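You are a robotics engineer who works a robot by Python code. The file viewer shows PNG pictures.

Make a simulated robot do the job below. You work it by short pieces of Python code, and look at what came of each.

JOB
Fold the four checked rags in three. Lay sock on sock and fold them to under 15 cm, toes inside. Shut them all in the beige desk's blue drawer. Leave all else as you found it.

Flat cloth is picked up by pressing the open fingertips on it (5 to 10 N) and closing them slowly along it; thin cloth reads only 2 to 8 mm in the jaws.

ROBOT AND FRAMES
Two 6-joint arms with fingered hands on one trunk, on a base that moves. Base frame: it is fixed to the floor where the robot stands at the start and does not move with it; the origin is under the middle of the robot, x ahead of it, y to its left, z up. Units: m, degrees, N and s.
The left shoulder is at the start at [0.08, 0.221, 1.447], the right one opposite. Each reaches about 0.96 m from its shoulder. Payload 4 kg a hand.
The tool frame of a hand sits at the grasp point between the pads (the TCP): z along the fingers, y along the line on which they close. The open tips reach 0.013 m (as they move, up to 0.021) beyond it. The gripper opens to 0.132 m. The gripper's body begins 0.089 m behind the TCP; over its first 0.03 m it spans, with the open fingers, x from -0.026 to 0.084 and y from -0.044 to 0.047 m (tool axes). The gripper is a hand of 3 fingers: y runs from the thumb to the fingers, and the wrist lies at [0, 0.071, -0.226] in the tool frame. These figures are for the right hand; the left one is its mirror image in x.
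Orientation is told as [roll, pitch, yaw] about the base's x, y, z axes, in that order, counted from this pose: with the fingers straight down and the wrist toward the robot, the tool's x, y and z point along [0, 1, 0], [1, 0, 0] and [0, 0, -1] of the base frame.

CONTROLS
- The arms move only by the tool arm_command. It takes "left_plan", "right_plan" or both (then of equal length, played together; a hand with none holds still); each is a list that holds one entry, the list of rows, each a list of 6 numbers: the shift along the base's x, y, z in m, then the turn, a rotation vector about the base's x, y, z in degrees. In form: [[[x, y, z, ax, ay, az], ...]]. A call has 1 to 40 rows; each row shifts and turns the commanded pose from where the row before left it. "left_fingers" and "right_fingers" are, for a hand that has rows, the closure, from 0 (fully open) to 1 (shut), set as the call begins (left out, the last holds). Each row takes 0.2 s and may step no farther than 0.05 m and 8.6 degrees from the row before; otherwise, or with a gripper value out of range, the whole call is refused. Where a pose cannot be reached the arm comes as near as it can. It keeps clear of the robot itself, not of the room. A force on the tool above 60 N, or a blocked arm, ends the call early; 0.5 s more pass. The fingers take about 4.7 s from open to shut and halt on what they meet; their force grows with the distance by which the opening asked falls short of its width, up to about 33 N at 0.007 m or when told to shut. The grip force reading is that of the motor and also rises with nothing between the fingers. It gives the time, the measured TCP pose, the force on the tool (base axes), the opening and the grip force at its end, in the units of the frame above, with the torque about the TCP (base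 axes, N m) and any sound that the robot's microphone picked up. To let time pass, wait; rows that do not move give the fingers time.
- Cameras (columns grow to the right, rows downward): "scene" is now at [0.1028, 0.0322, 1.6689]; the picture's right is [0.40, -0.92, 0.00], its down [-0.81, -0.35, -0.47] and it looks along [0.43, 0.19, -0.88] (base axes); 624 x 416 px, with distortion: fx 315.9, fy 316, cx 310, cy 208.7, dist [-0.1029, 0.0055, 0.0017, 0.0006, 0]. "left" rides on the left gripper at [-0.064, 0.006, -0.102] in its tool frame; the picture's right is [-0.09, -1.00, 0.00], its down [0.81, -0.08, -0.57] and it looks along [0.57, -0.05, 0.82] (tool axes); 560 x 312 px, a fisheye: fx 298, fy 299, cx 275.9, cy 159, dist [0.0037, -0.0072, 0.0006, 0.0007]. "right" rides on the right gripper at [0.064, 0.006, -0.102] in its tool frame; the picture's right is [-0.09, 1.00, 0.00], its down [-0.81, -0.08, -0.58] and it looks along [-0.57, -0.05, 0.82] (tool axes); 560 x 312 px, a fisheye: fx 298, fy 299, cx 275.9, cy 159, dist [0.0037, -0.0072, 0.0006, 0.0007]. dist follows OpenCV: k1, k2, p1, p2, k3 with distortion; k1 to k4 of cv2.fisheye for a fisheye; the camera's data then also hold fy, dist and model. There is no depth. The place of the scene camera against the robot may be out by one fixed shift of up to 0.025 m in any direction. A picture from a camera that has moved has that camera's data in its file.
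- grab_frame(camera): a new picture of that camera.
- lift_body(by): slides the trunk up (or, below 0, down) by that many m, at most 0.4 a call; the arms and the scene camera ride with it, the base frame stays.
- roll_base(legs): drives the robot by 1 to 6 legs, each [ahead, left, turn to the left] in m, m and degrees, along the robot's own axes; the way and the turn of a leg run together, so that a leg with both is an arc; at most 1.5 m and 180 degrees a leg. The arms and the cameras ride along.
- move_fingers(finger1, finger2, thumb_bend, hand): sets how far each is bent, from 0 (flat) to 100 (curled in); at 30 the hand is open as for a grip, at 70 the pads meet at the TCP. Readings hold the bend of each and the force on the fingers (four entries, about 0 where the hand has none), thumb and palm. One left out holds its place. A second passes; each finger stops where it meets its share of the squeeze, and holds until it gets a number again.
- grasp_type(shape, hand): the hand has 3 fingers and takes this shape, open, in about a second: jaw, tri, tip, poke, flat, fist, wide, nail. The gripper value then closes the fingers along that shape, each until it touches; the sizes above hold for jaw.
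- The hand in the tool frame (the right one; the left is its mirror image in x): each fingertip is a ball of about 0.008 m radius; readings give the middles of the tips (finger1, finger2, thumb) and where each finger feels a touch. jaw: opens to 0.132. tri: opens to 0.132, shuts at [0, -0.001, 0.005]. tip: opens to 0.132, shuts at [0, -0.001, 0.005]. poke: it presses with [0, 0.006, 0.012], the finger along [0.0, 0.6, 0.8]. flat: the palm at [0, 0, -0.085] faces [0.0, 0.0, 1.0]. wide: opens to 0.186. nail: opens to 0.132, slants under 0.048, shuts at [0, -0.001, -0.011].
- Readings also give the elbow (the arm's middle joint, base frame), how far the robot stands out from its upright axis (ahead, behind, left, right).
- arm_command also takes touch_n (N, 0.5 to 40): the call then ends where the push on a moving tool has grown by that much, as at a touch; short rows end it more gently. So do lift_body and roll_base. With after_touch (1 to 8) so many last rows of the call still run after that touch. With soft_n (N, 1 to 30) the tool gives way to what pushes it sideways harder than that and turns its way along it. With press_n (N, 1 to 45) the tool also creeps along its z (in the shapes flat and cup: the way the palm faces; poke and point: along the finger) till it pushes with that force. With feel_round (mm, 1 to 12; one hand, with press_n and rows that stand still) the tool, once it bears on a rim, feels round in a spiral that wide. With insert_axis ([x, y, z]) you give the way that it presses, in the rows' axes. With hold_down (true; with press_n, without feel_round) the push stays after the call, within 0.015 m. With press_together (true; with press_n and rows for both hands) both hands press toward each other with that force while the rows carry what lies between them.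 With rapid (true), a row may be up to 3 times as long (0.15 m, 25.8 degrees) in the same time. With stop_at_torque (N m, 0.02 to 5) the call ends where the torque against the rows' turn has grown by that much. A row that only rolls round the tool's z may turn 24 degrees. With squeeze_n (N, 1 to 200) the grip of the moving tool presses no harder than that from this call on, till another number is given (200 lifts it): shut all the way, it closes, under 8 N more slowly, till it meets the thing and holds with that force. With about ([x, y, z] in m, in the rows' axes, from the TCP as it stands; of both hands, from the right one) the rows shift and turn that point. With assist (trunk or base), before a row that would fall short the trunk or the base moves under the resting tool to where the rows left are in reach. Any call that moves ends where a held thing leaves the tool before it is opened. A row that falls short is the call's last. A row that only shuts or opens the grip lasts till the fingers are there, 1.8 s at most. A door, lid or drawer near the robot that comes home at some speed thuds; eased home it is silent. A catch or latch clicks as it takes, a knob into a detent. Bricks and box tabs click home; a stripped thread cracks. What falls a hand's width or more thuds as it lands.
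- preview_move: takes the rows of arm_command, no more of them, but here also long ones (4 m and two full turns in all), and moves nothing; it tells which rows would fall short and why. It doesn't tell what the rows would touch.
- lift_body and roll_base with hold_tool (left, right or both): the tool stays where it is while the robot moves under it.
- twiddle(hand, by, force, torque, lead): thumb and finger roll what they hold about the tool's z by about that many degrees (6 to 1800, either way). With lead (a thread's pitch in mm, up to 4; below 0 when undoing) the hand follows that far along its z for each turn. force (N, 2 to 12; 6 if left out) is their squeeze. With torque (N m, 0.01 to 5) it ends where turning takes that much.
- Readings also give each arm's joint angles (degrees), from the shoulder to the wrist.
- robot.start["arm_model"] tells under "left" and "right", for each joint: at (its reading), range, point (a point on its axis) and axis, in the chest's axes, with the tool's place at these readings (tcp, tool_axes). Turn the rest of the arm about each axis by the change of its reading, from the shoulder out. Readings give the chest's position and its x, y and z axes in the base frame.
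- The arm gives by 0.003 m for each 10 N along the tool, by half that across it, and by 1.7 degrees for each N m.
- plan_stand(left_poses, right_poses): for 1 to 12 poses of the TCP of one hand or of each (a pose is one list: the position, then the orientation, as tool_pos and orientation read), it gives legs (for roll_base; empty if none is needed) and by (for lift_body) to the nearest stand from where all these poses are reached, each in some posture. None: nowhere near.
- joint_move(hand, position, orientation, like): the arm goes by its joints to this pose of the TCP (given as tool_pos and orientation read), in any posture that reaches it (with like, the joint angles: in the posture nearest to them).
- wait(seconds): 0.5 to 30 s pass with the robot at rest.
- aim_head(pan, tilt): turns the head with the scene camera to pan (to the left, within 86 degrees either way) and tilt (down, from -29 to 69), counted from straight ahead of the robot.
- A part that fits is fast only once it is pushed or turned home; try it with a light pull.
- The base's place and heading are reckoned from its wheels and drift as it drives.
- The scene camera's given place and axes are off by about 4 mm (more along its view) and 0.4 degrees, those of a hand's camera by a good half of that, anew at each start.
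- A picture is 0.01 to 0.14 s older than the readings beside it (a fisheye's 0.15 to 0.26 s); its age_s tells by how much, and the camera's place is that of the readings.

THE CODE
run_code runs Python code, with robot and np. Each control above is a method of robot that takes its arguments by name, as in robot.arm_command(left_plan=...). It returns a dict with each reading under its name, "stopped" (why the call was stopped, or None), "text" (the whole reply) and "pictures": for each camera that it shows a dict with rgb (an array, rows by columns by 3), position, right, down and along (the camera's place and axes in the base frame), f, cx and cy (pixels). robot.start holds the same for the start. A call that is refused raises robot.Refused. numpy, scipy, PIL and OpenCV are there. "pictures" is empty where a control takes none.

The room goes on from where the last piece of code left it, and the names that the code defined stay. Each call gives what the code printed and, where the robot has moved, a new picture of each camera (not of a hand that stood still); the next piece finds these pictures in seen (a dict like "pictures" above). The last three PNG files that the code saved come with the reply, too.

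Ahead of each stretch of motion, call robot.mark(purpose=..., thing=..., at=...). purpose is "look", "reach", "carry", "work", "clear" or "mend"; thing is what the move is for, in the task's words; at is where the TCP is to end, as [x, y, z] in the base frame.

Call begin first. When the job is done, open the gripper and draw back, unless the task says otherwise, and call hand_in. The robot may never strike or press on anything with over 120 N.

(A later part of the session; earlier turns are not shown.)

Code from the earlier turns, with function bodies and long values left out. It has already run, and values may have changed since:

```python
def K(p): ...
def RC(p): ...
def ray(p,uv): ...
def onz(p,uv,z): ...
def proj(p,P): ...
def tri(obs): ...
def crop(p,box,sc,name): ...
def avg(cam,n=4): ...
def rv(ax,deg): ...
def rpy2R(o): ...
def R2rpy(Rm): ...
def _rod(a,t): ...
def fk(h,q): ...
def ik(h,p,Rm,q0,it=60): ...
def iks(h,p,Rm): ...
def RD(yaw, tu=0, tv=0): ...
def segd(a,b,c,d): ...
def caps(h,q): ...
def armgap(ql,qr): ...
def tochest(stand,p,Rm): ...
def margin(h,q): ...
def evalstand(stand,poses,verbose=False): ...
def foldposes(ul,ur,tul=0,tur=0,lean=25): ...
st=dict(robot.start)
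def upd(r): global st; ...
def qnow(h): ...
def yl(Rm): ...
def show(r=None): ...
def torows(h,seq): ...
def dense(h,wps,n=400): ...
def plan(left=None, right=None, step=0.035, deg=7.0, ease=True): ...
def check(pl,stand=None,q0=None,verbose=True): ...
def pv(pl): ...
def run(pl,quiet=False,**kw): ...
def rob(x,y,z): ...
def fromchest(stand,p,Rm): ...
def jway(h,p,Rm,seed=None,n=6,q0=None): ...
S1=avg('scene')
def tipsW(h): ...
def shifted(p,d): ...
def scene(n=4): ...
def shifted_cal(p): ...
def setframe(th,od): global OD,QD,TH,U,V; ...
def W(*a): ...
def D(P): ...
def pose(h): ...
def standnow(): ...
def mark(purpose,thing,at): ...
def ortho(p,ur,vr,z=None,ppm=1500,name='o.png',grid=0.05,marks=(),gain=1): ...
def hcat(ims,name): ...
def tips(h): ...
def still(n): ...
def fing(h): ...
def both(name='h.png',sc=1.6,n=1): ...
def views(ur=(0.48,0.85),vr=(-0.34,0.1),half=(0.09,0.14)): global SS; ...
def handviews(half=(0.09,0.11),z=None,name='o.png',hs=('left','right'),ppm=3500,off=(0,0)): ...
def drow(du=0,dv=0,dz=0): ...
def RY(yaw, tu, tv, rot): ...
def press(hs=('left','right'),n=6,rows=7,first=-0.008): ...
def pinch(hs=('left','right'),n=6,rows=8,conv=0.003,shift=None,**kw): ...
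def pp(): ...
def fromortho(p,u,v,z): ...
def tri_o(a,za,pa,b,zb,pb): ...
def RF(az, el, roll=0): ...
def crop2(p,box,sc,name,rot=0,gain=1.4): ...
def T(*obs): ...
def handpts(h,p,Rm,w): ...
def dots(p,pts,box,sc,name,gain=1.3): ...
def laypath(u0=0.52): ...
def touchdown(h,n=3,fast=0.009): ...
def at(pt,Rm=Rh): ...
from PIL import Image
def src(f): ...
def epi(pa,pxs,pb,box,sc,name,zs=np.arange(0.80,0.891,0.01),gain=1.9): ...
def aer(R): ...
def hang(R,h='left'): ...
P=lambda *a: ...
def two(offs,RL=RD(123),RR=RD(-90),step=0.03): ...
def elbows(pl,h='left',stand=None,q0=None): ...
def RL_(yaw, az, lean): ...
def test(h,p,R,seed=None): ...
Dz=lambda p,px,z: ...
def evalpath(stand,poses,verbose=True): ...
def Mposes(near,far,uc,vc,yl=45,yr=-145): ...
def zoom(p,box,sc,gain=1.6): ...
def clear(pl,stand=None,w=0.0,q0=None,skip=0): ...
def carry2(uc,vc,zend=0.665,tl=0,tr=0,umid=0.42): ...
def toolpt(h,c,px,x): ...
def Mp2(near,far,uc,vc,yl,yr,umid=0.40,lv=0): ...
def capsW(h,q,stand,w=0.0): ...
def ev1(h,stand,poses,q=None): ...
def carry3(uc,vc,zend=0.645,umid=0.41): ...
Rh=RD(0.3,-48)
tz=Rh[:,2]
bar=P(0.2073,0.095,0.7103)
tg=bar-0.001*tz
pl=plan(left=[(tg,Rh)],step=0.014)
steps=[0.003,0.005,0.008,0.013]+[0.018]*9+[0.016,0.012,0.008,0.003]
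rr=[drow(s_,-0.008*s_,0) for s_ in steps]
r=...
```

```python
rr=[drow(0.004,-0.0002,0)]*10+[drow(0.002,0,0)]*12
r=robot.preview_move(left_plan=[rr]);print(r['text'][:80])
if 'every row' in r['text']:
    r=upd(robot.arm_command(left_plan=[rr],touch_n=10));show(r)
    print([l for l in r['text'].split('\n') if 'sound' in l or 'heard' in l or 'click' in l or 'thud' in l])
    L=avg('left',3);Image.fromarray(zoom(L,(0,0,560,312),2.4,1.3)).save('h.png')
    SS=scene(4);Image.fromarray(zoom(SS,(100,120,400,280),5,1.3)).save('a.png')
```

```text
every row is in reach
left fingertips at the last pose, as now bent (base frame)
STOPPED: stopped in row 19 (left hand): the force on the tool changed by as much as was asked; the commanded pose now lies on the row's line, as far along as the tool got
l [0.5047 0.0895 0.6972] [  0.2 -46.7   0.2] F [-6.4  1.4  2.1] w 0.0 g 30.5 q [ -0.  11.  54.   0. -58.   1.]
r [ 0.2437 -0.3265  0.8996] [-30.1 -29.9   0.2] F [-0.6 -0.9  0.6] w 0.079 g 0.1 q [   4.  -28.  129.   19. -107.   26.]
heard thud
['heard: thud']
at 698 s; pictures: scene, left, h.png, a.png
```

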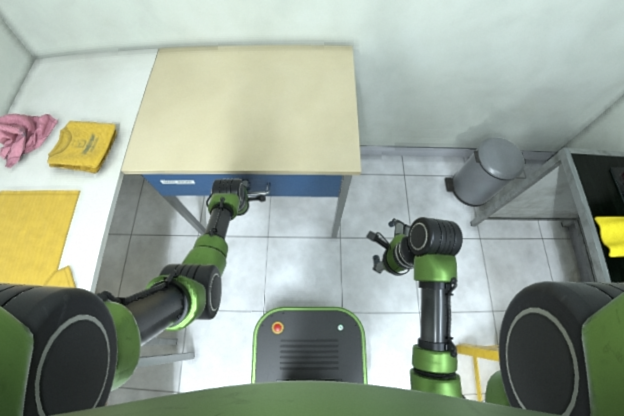

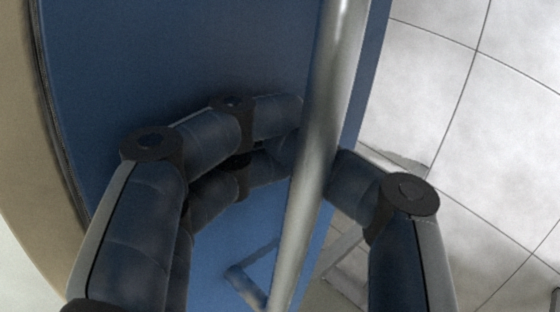

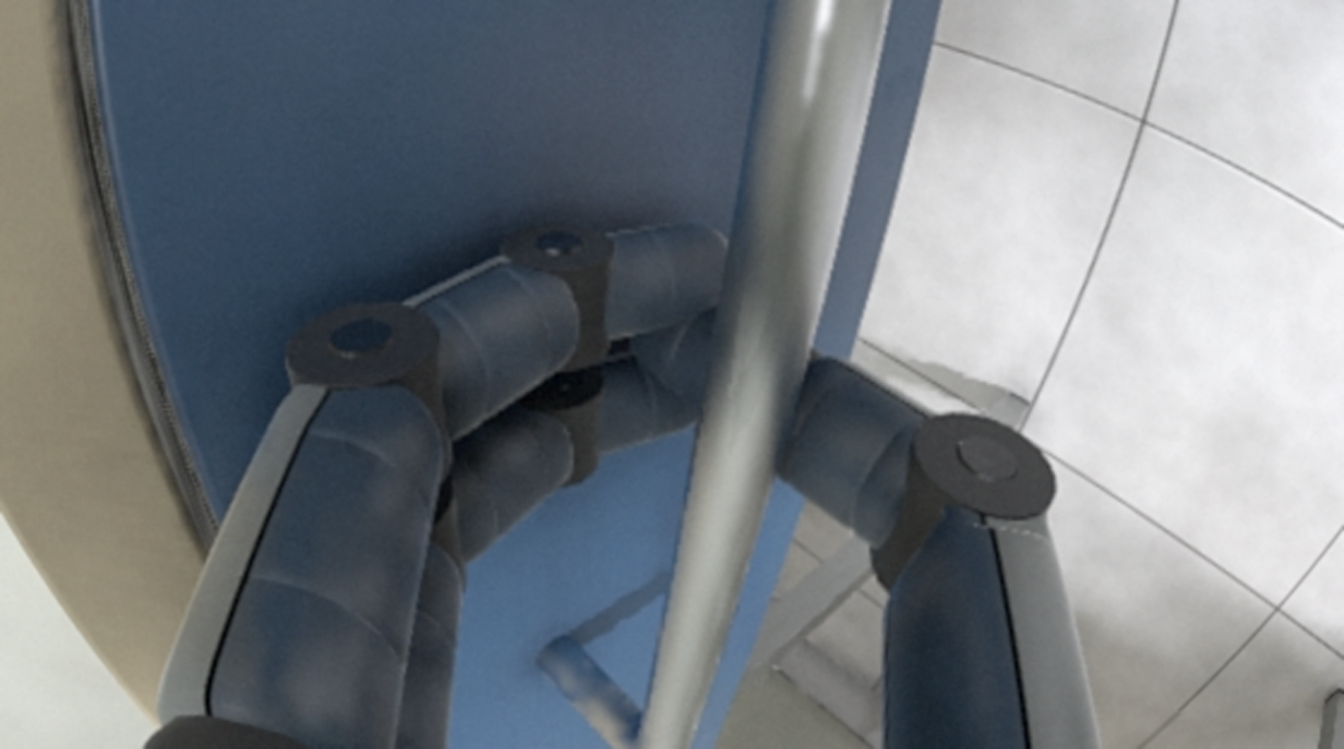

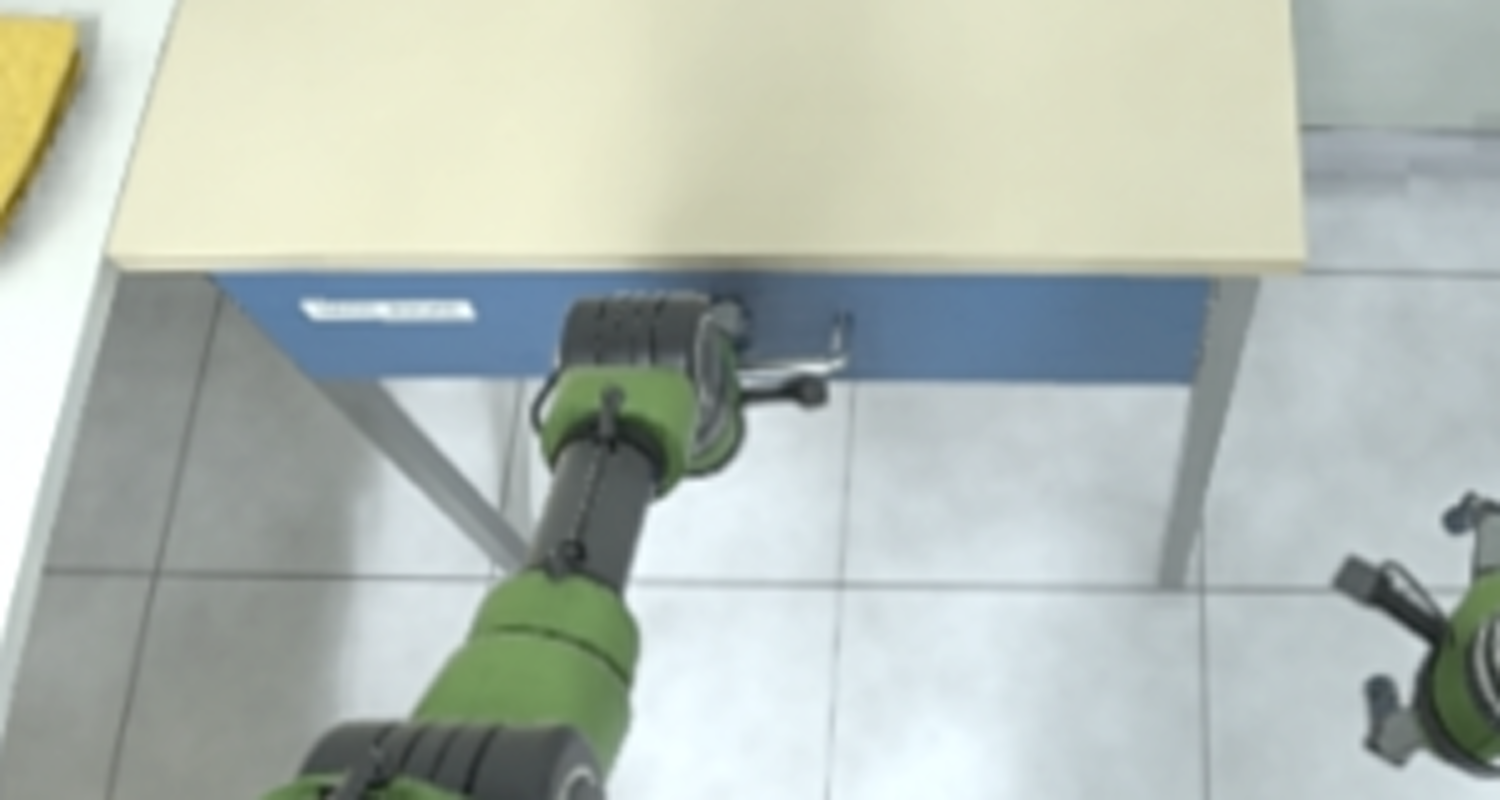

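```python
mark('clear','blue drawer',(0.30,0.09,0.83))
rr=[drow(-0.006,0,0.001),drow(-0.005,0,0.001),drow(-0.003,0,0.0005),drow(-0.001,0,0.001),drow(-0.001,0,0.001),drow()]
r=upd(robot.arm_command(left_plan=[rr],left_fingers=0.78));show(r)
L=avg('left',3);Image.fromarray(zoom(L,(130,0,450,312),3,1.3)).save('h.png');print(st['left_fingertips'])
```

```text
l [0.4878 0.0896 0.7012] [  0.2 -46.3   0.2] F [-6.5  0.5  1.1] w 0.0309 g 0.0 q [ -0.   8.  59.   0. -60.   1.]
r [ 0.2433 -0.3265  0.8998] [-30.1 -29.9   0.2] F [-0.6 -0.3  0.4] w 0.079 g 0.1 q [   4.  -28.  129.   19. -107.   26.]
[[-0.0119, 0.0248, 0.0051], [0.0125, 0.0246, 0.0061], [0.001, -0.024, 0.0046]]
at 700 s; pictures: scene, left, h.png
```

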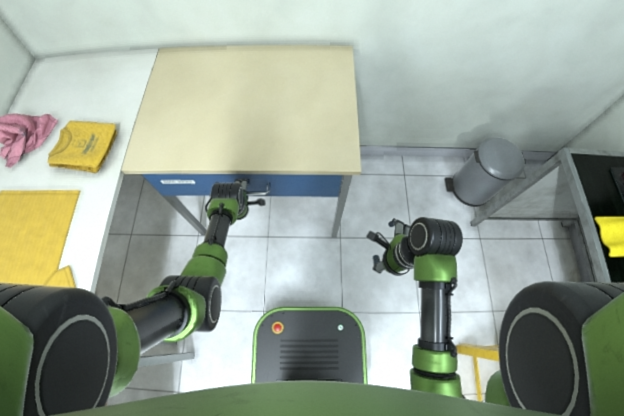

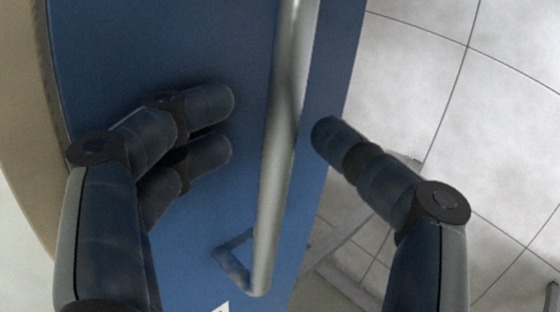

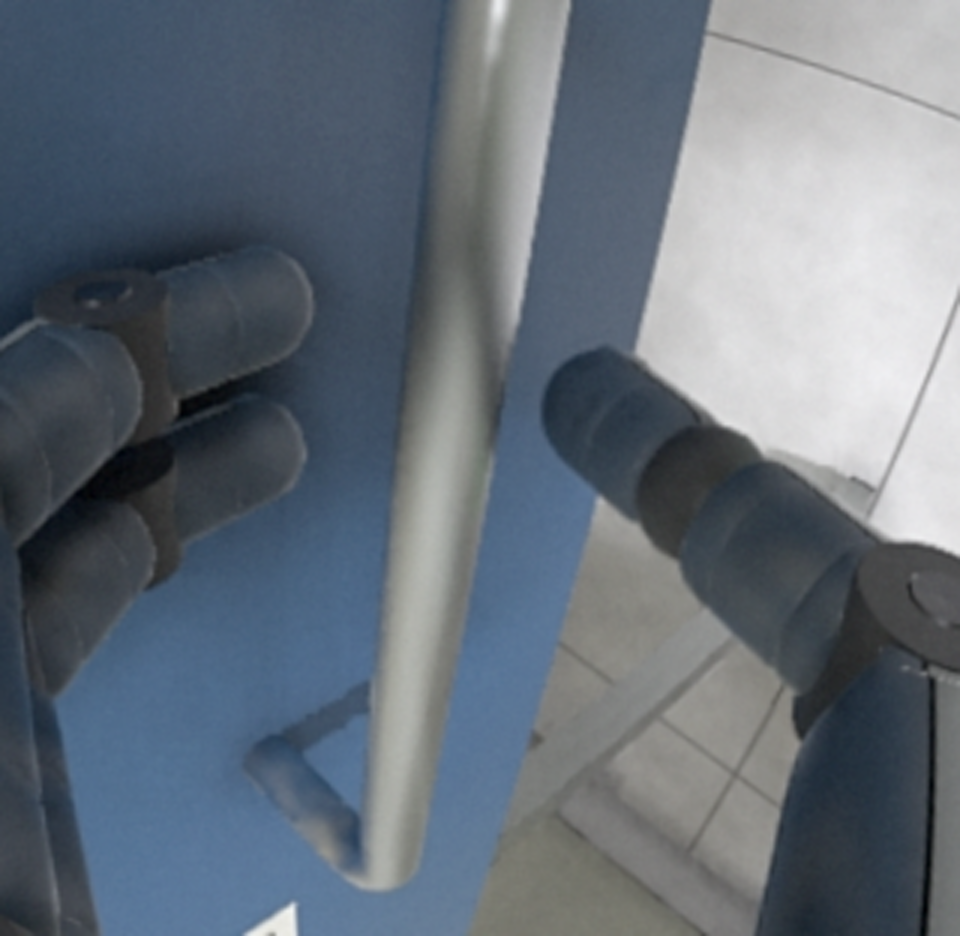

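```python
p,R_=pose('left');z_=R_[:,2]
pl=plan(left=[(p-0.012*z_+[-0.002,0,-0.001],None),(p-0.05*z_+[-0.003,0,-0.001],None)],step=0.018)
r=pv(pl)
if 'every row' in r['text']:
    r=run(pl)
    if not r['stopped']:
        pl=plan(left=[(P(0.39,0.095,0.785),RD(0,-44)),(P(0.28,0.10,0.85),RD(0,-38))],right=[(pose('right')[0],None),(pose('right')[0],None)],step=0.02)
        r=pv(pl)
        if 'every row' in r['text']:
            run(pl,left_fingers=0,right_fingers=0)
SS=scene(10);Image.fromarray(zoom(SS,(0,0,624,416),2.4,1.0)).save('a.png')
L=avg('left',6);Image.fromarray(zoom(L,(0,0,560,312),2.6,1.3)).save('h.png')
```

```text
every row is in reach
left fingertips at the last pose, as now bent (base frame): [[0.409, 0.248, 0.75], [0.401, 0.27, 0.75], [0.372, 0.246, 0.716]]
l [0.452  0.0896 0.7355] [  0.2 -46.3   0.2] F [1.4 0.3 1.6] w 0.0283 g 0.1 q [ -0.  -1.  76.   0. -68.   1.]
r [ 0.2437 -0.3264  0.8996] [-30.1 -29.9   0.2] F [-0.7 -0.6  0.5] w 0.079 g 0.1 q [   4.  -28.  129.   19. -107.   26.]
every row is in reach
left fingertips at the last pose, as now bent (base frame): [[0.244, 0.194, 0.86], [0.236, 0.217, 0.859], [0.206, 0.192, 0.832]]
right fingertips at the last pose, as now bent (base frame): [[0.388, -0.209, 0.918], [0.385, -0.232, 0.913], [0.302, -0.203, 0.875]]
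l [0.2789 0.1004 0.8507] [  0.  -38.1   0. ] F [1.8 0.  1.1] w 0.1304 g 0.1 q [  2. -27. 119.   0. -94.  -2.]
r [ 0.2431 -0.3265  0.8998] [-30.1 -29.9   0.2] F [-0.6 -0.5  0.5] w 0.1317 g 0.0 q [   4.  -28.  129.   19. -107.   26.]
at 704 s; pictures: scene, right, left, a.png, h.png
```

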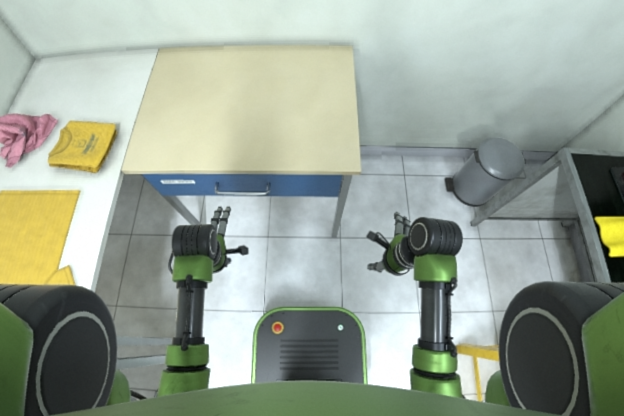

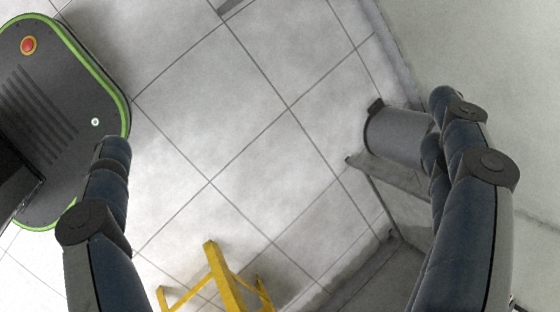

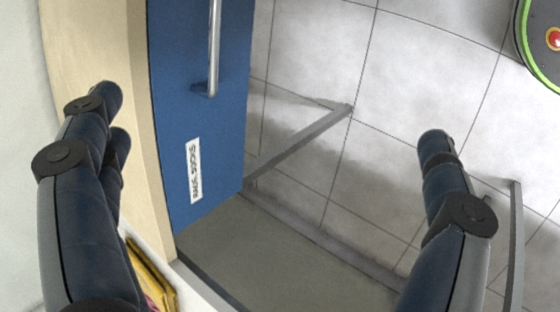

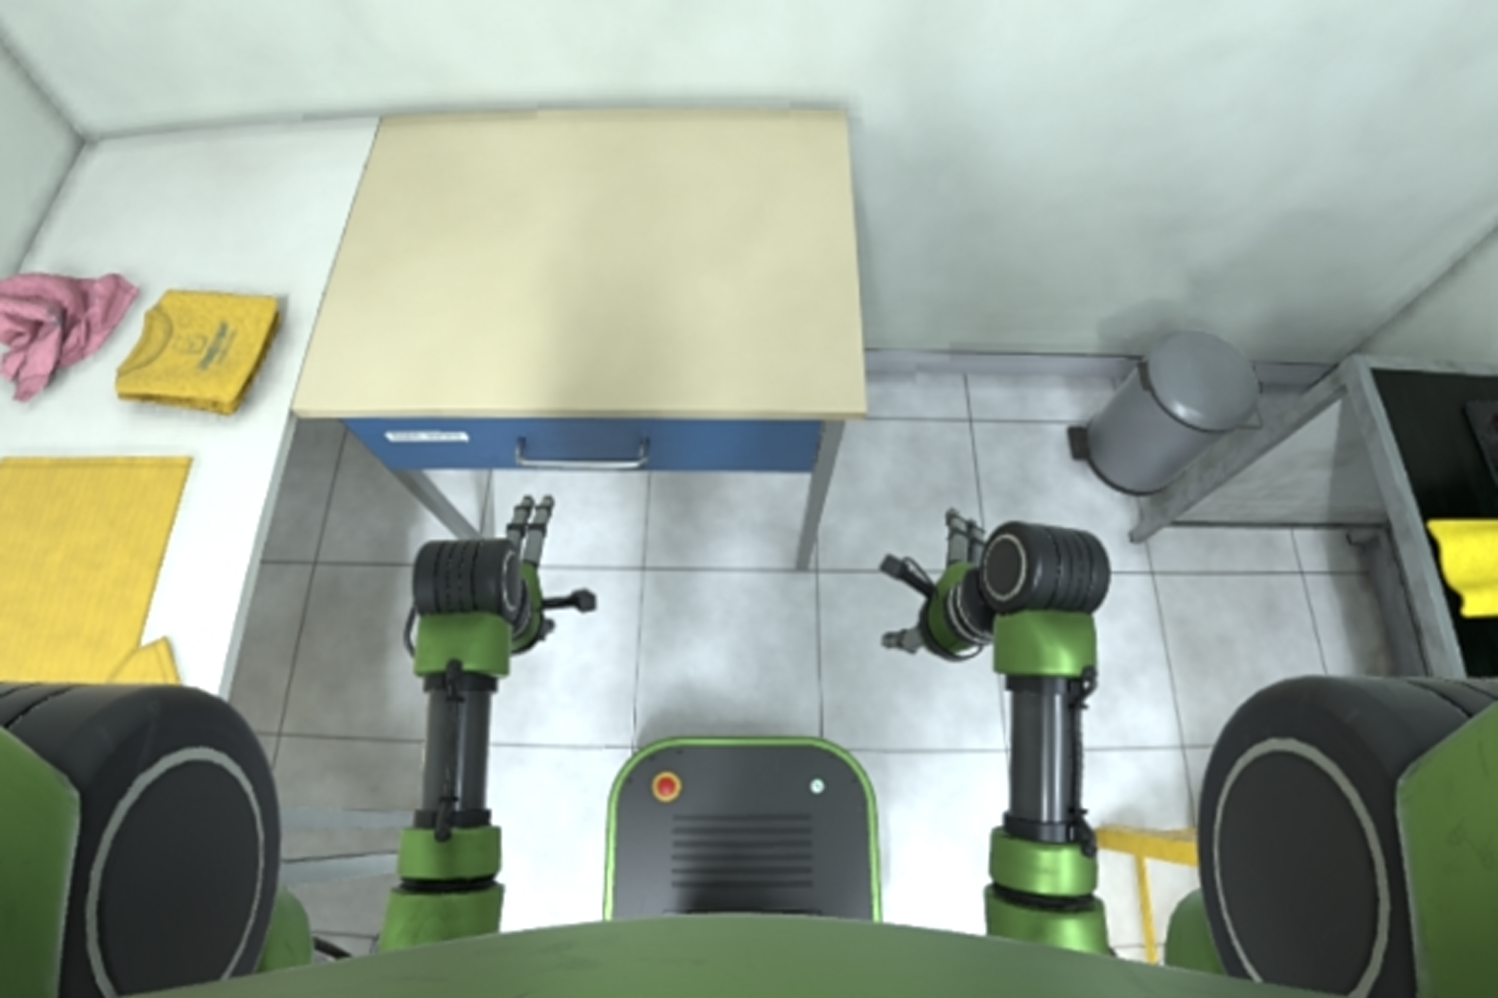

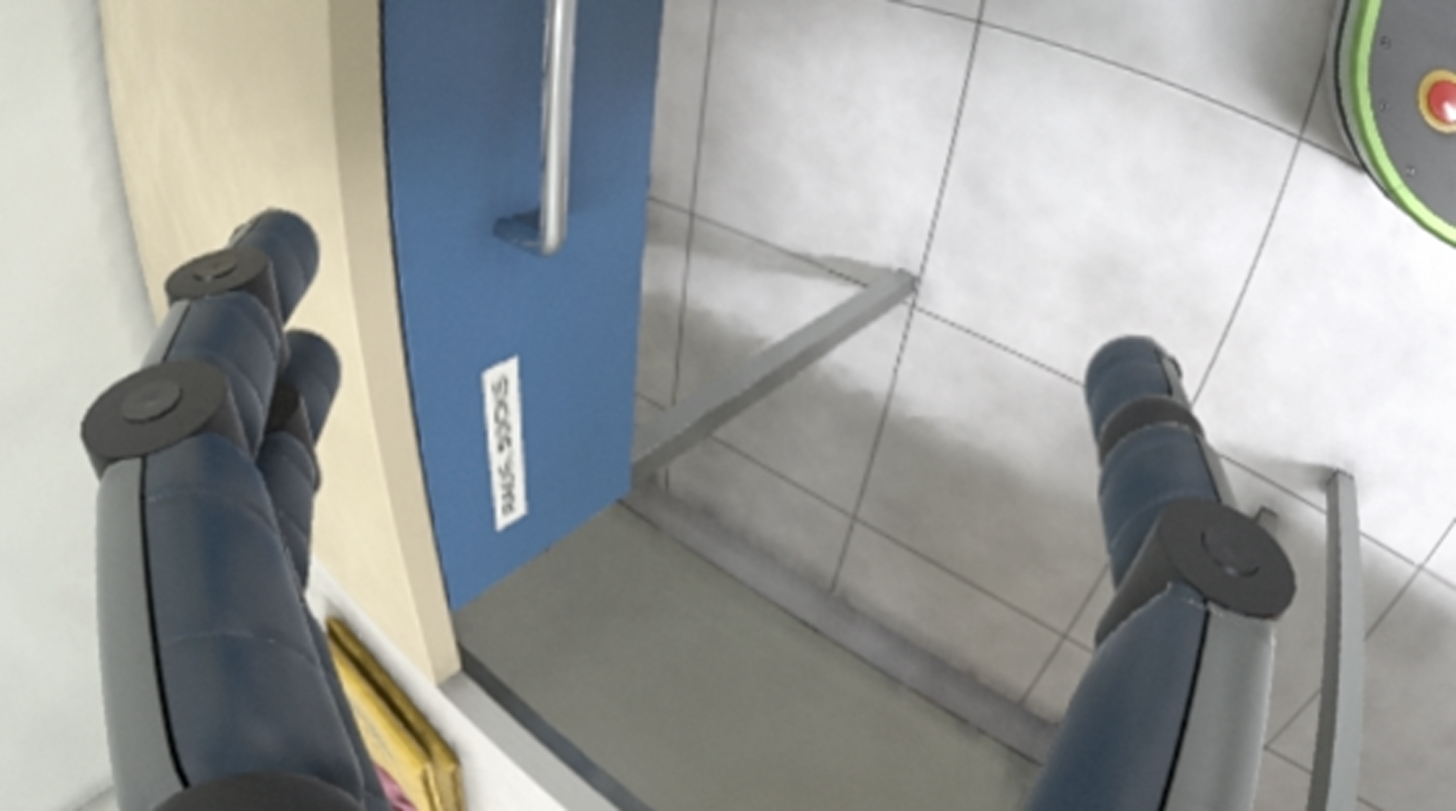

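```python
print('bar',Dz(L,(215,10),0.709).round(4),Dz(L,(213,70),0.709).round(4))
ims=[ortho(shifted_cal(S1),(0.0,1.1),(0.2,1.2),z=0.80,ppm=700,name=None,grid=0.1),ortho(SS,(0.0,1.1),(0.2,1.2),z=0.80,ppm=700,name=None,grid=0.1)]
hcat(ims,'o.png')
```

```text
bar [0.48  0.08  0.709] [0.481 0.153 0.709]
at 704 s; pictures: o.png
```

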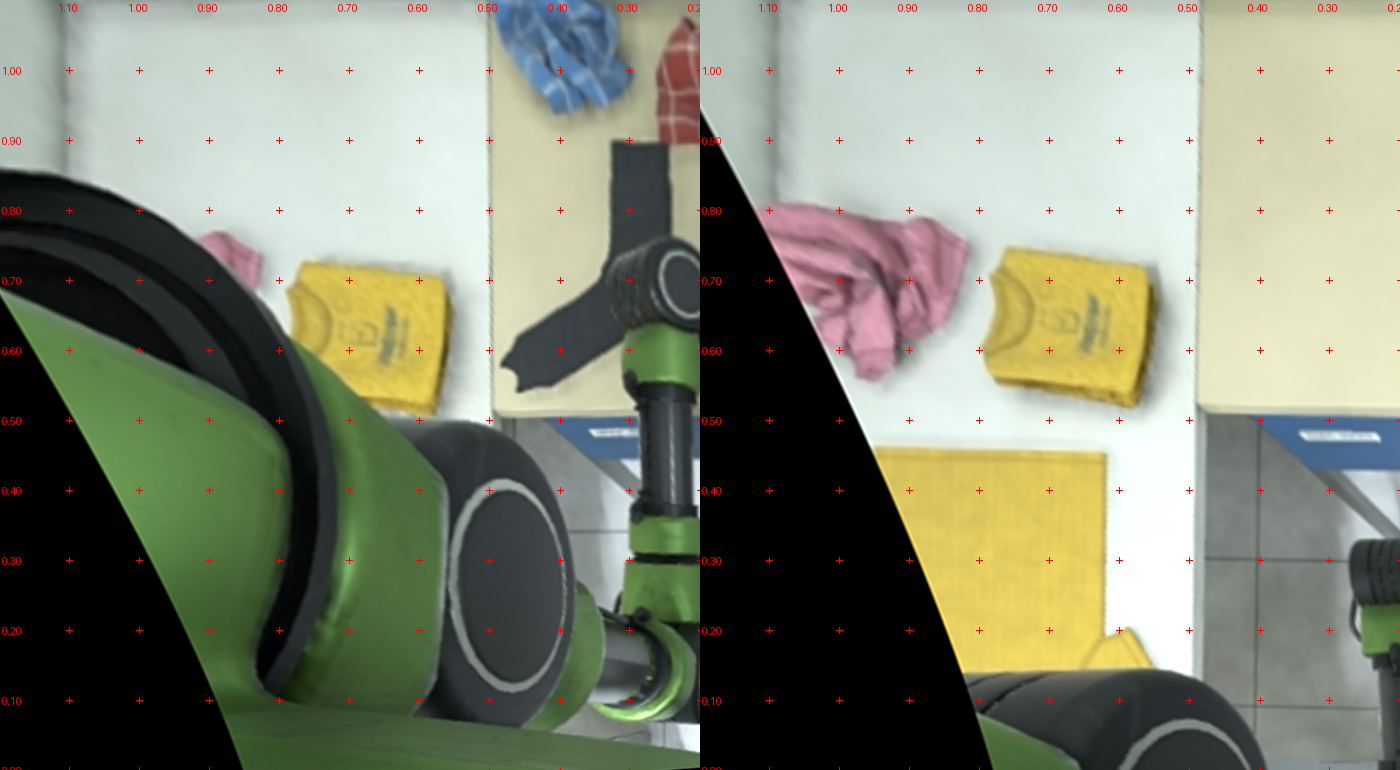

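Request:
hand_in()

```text
Handed in.
```

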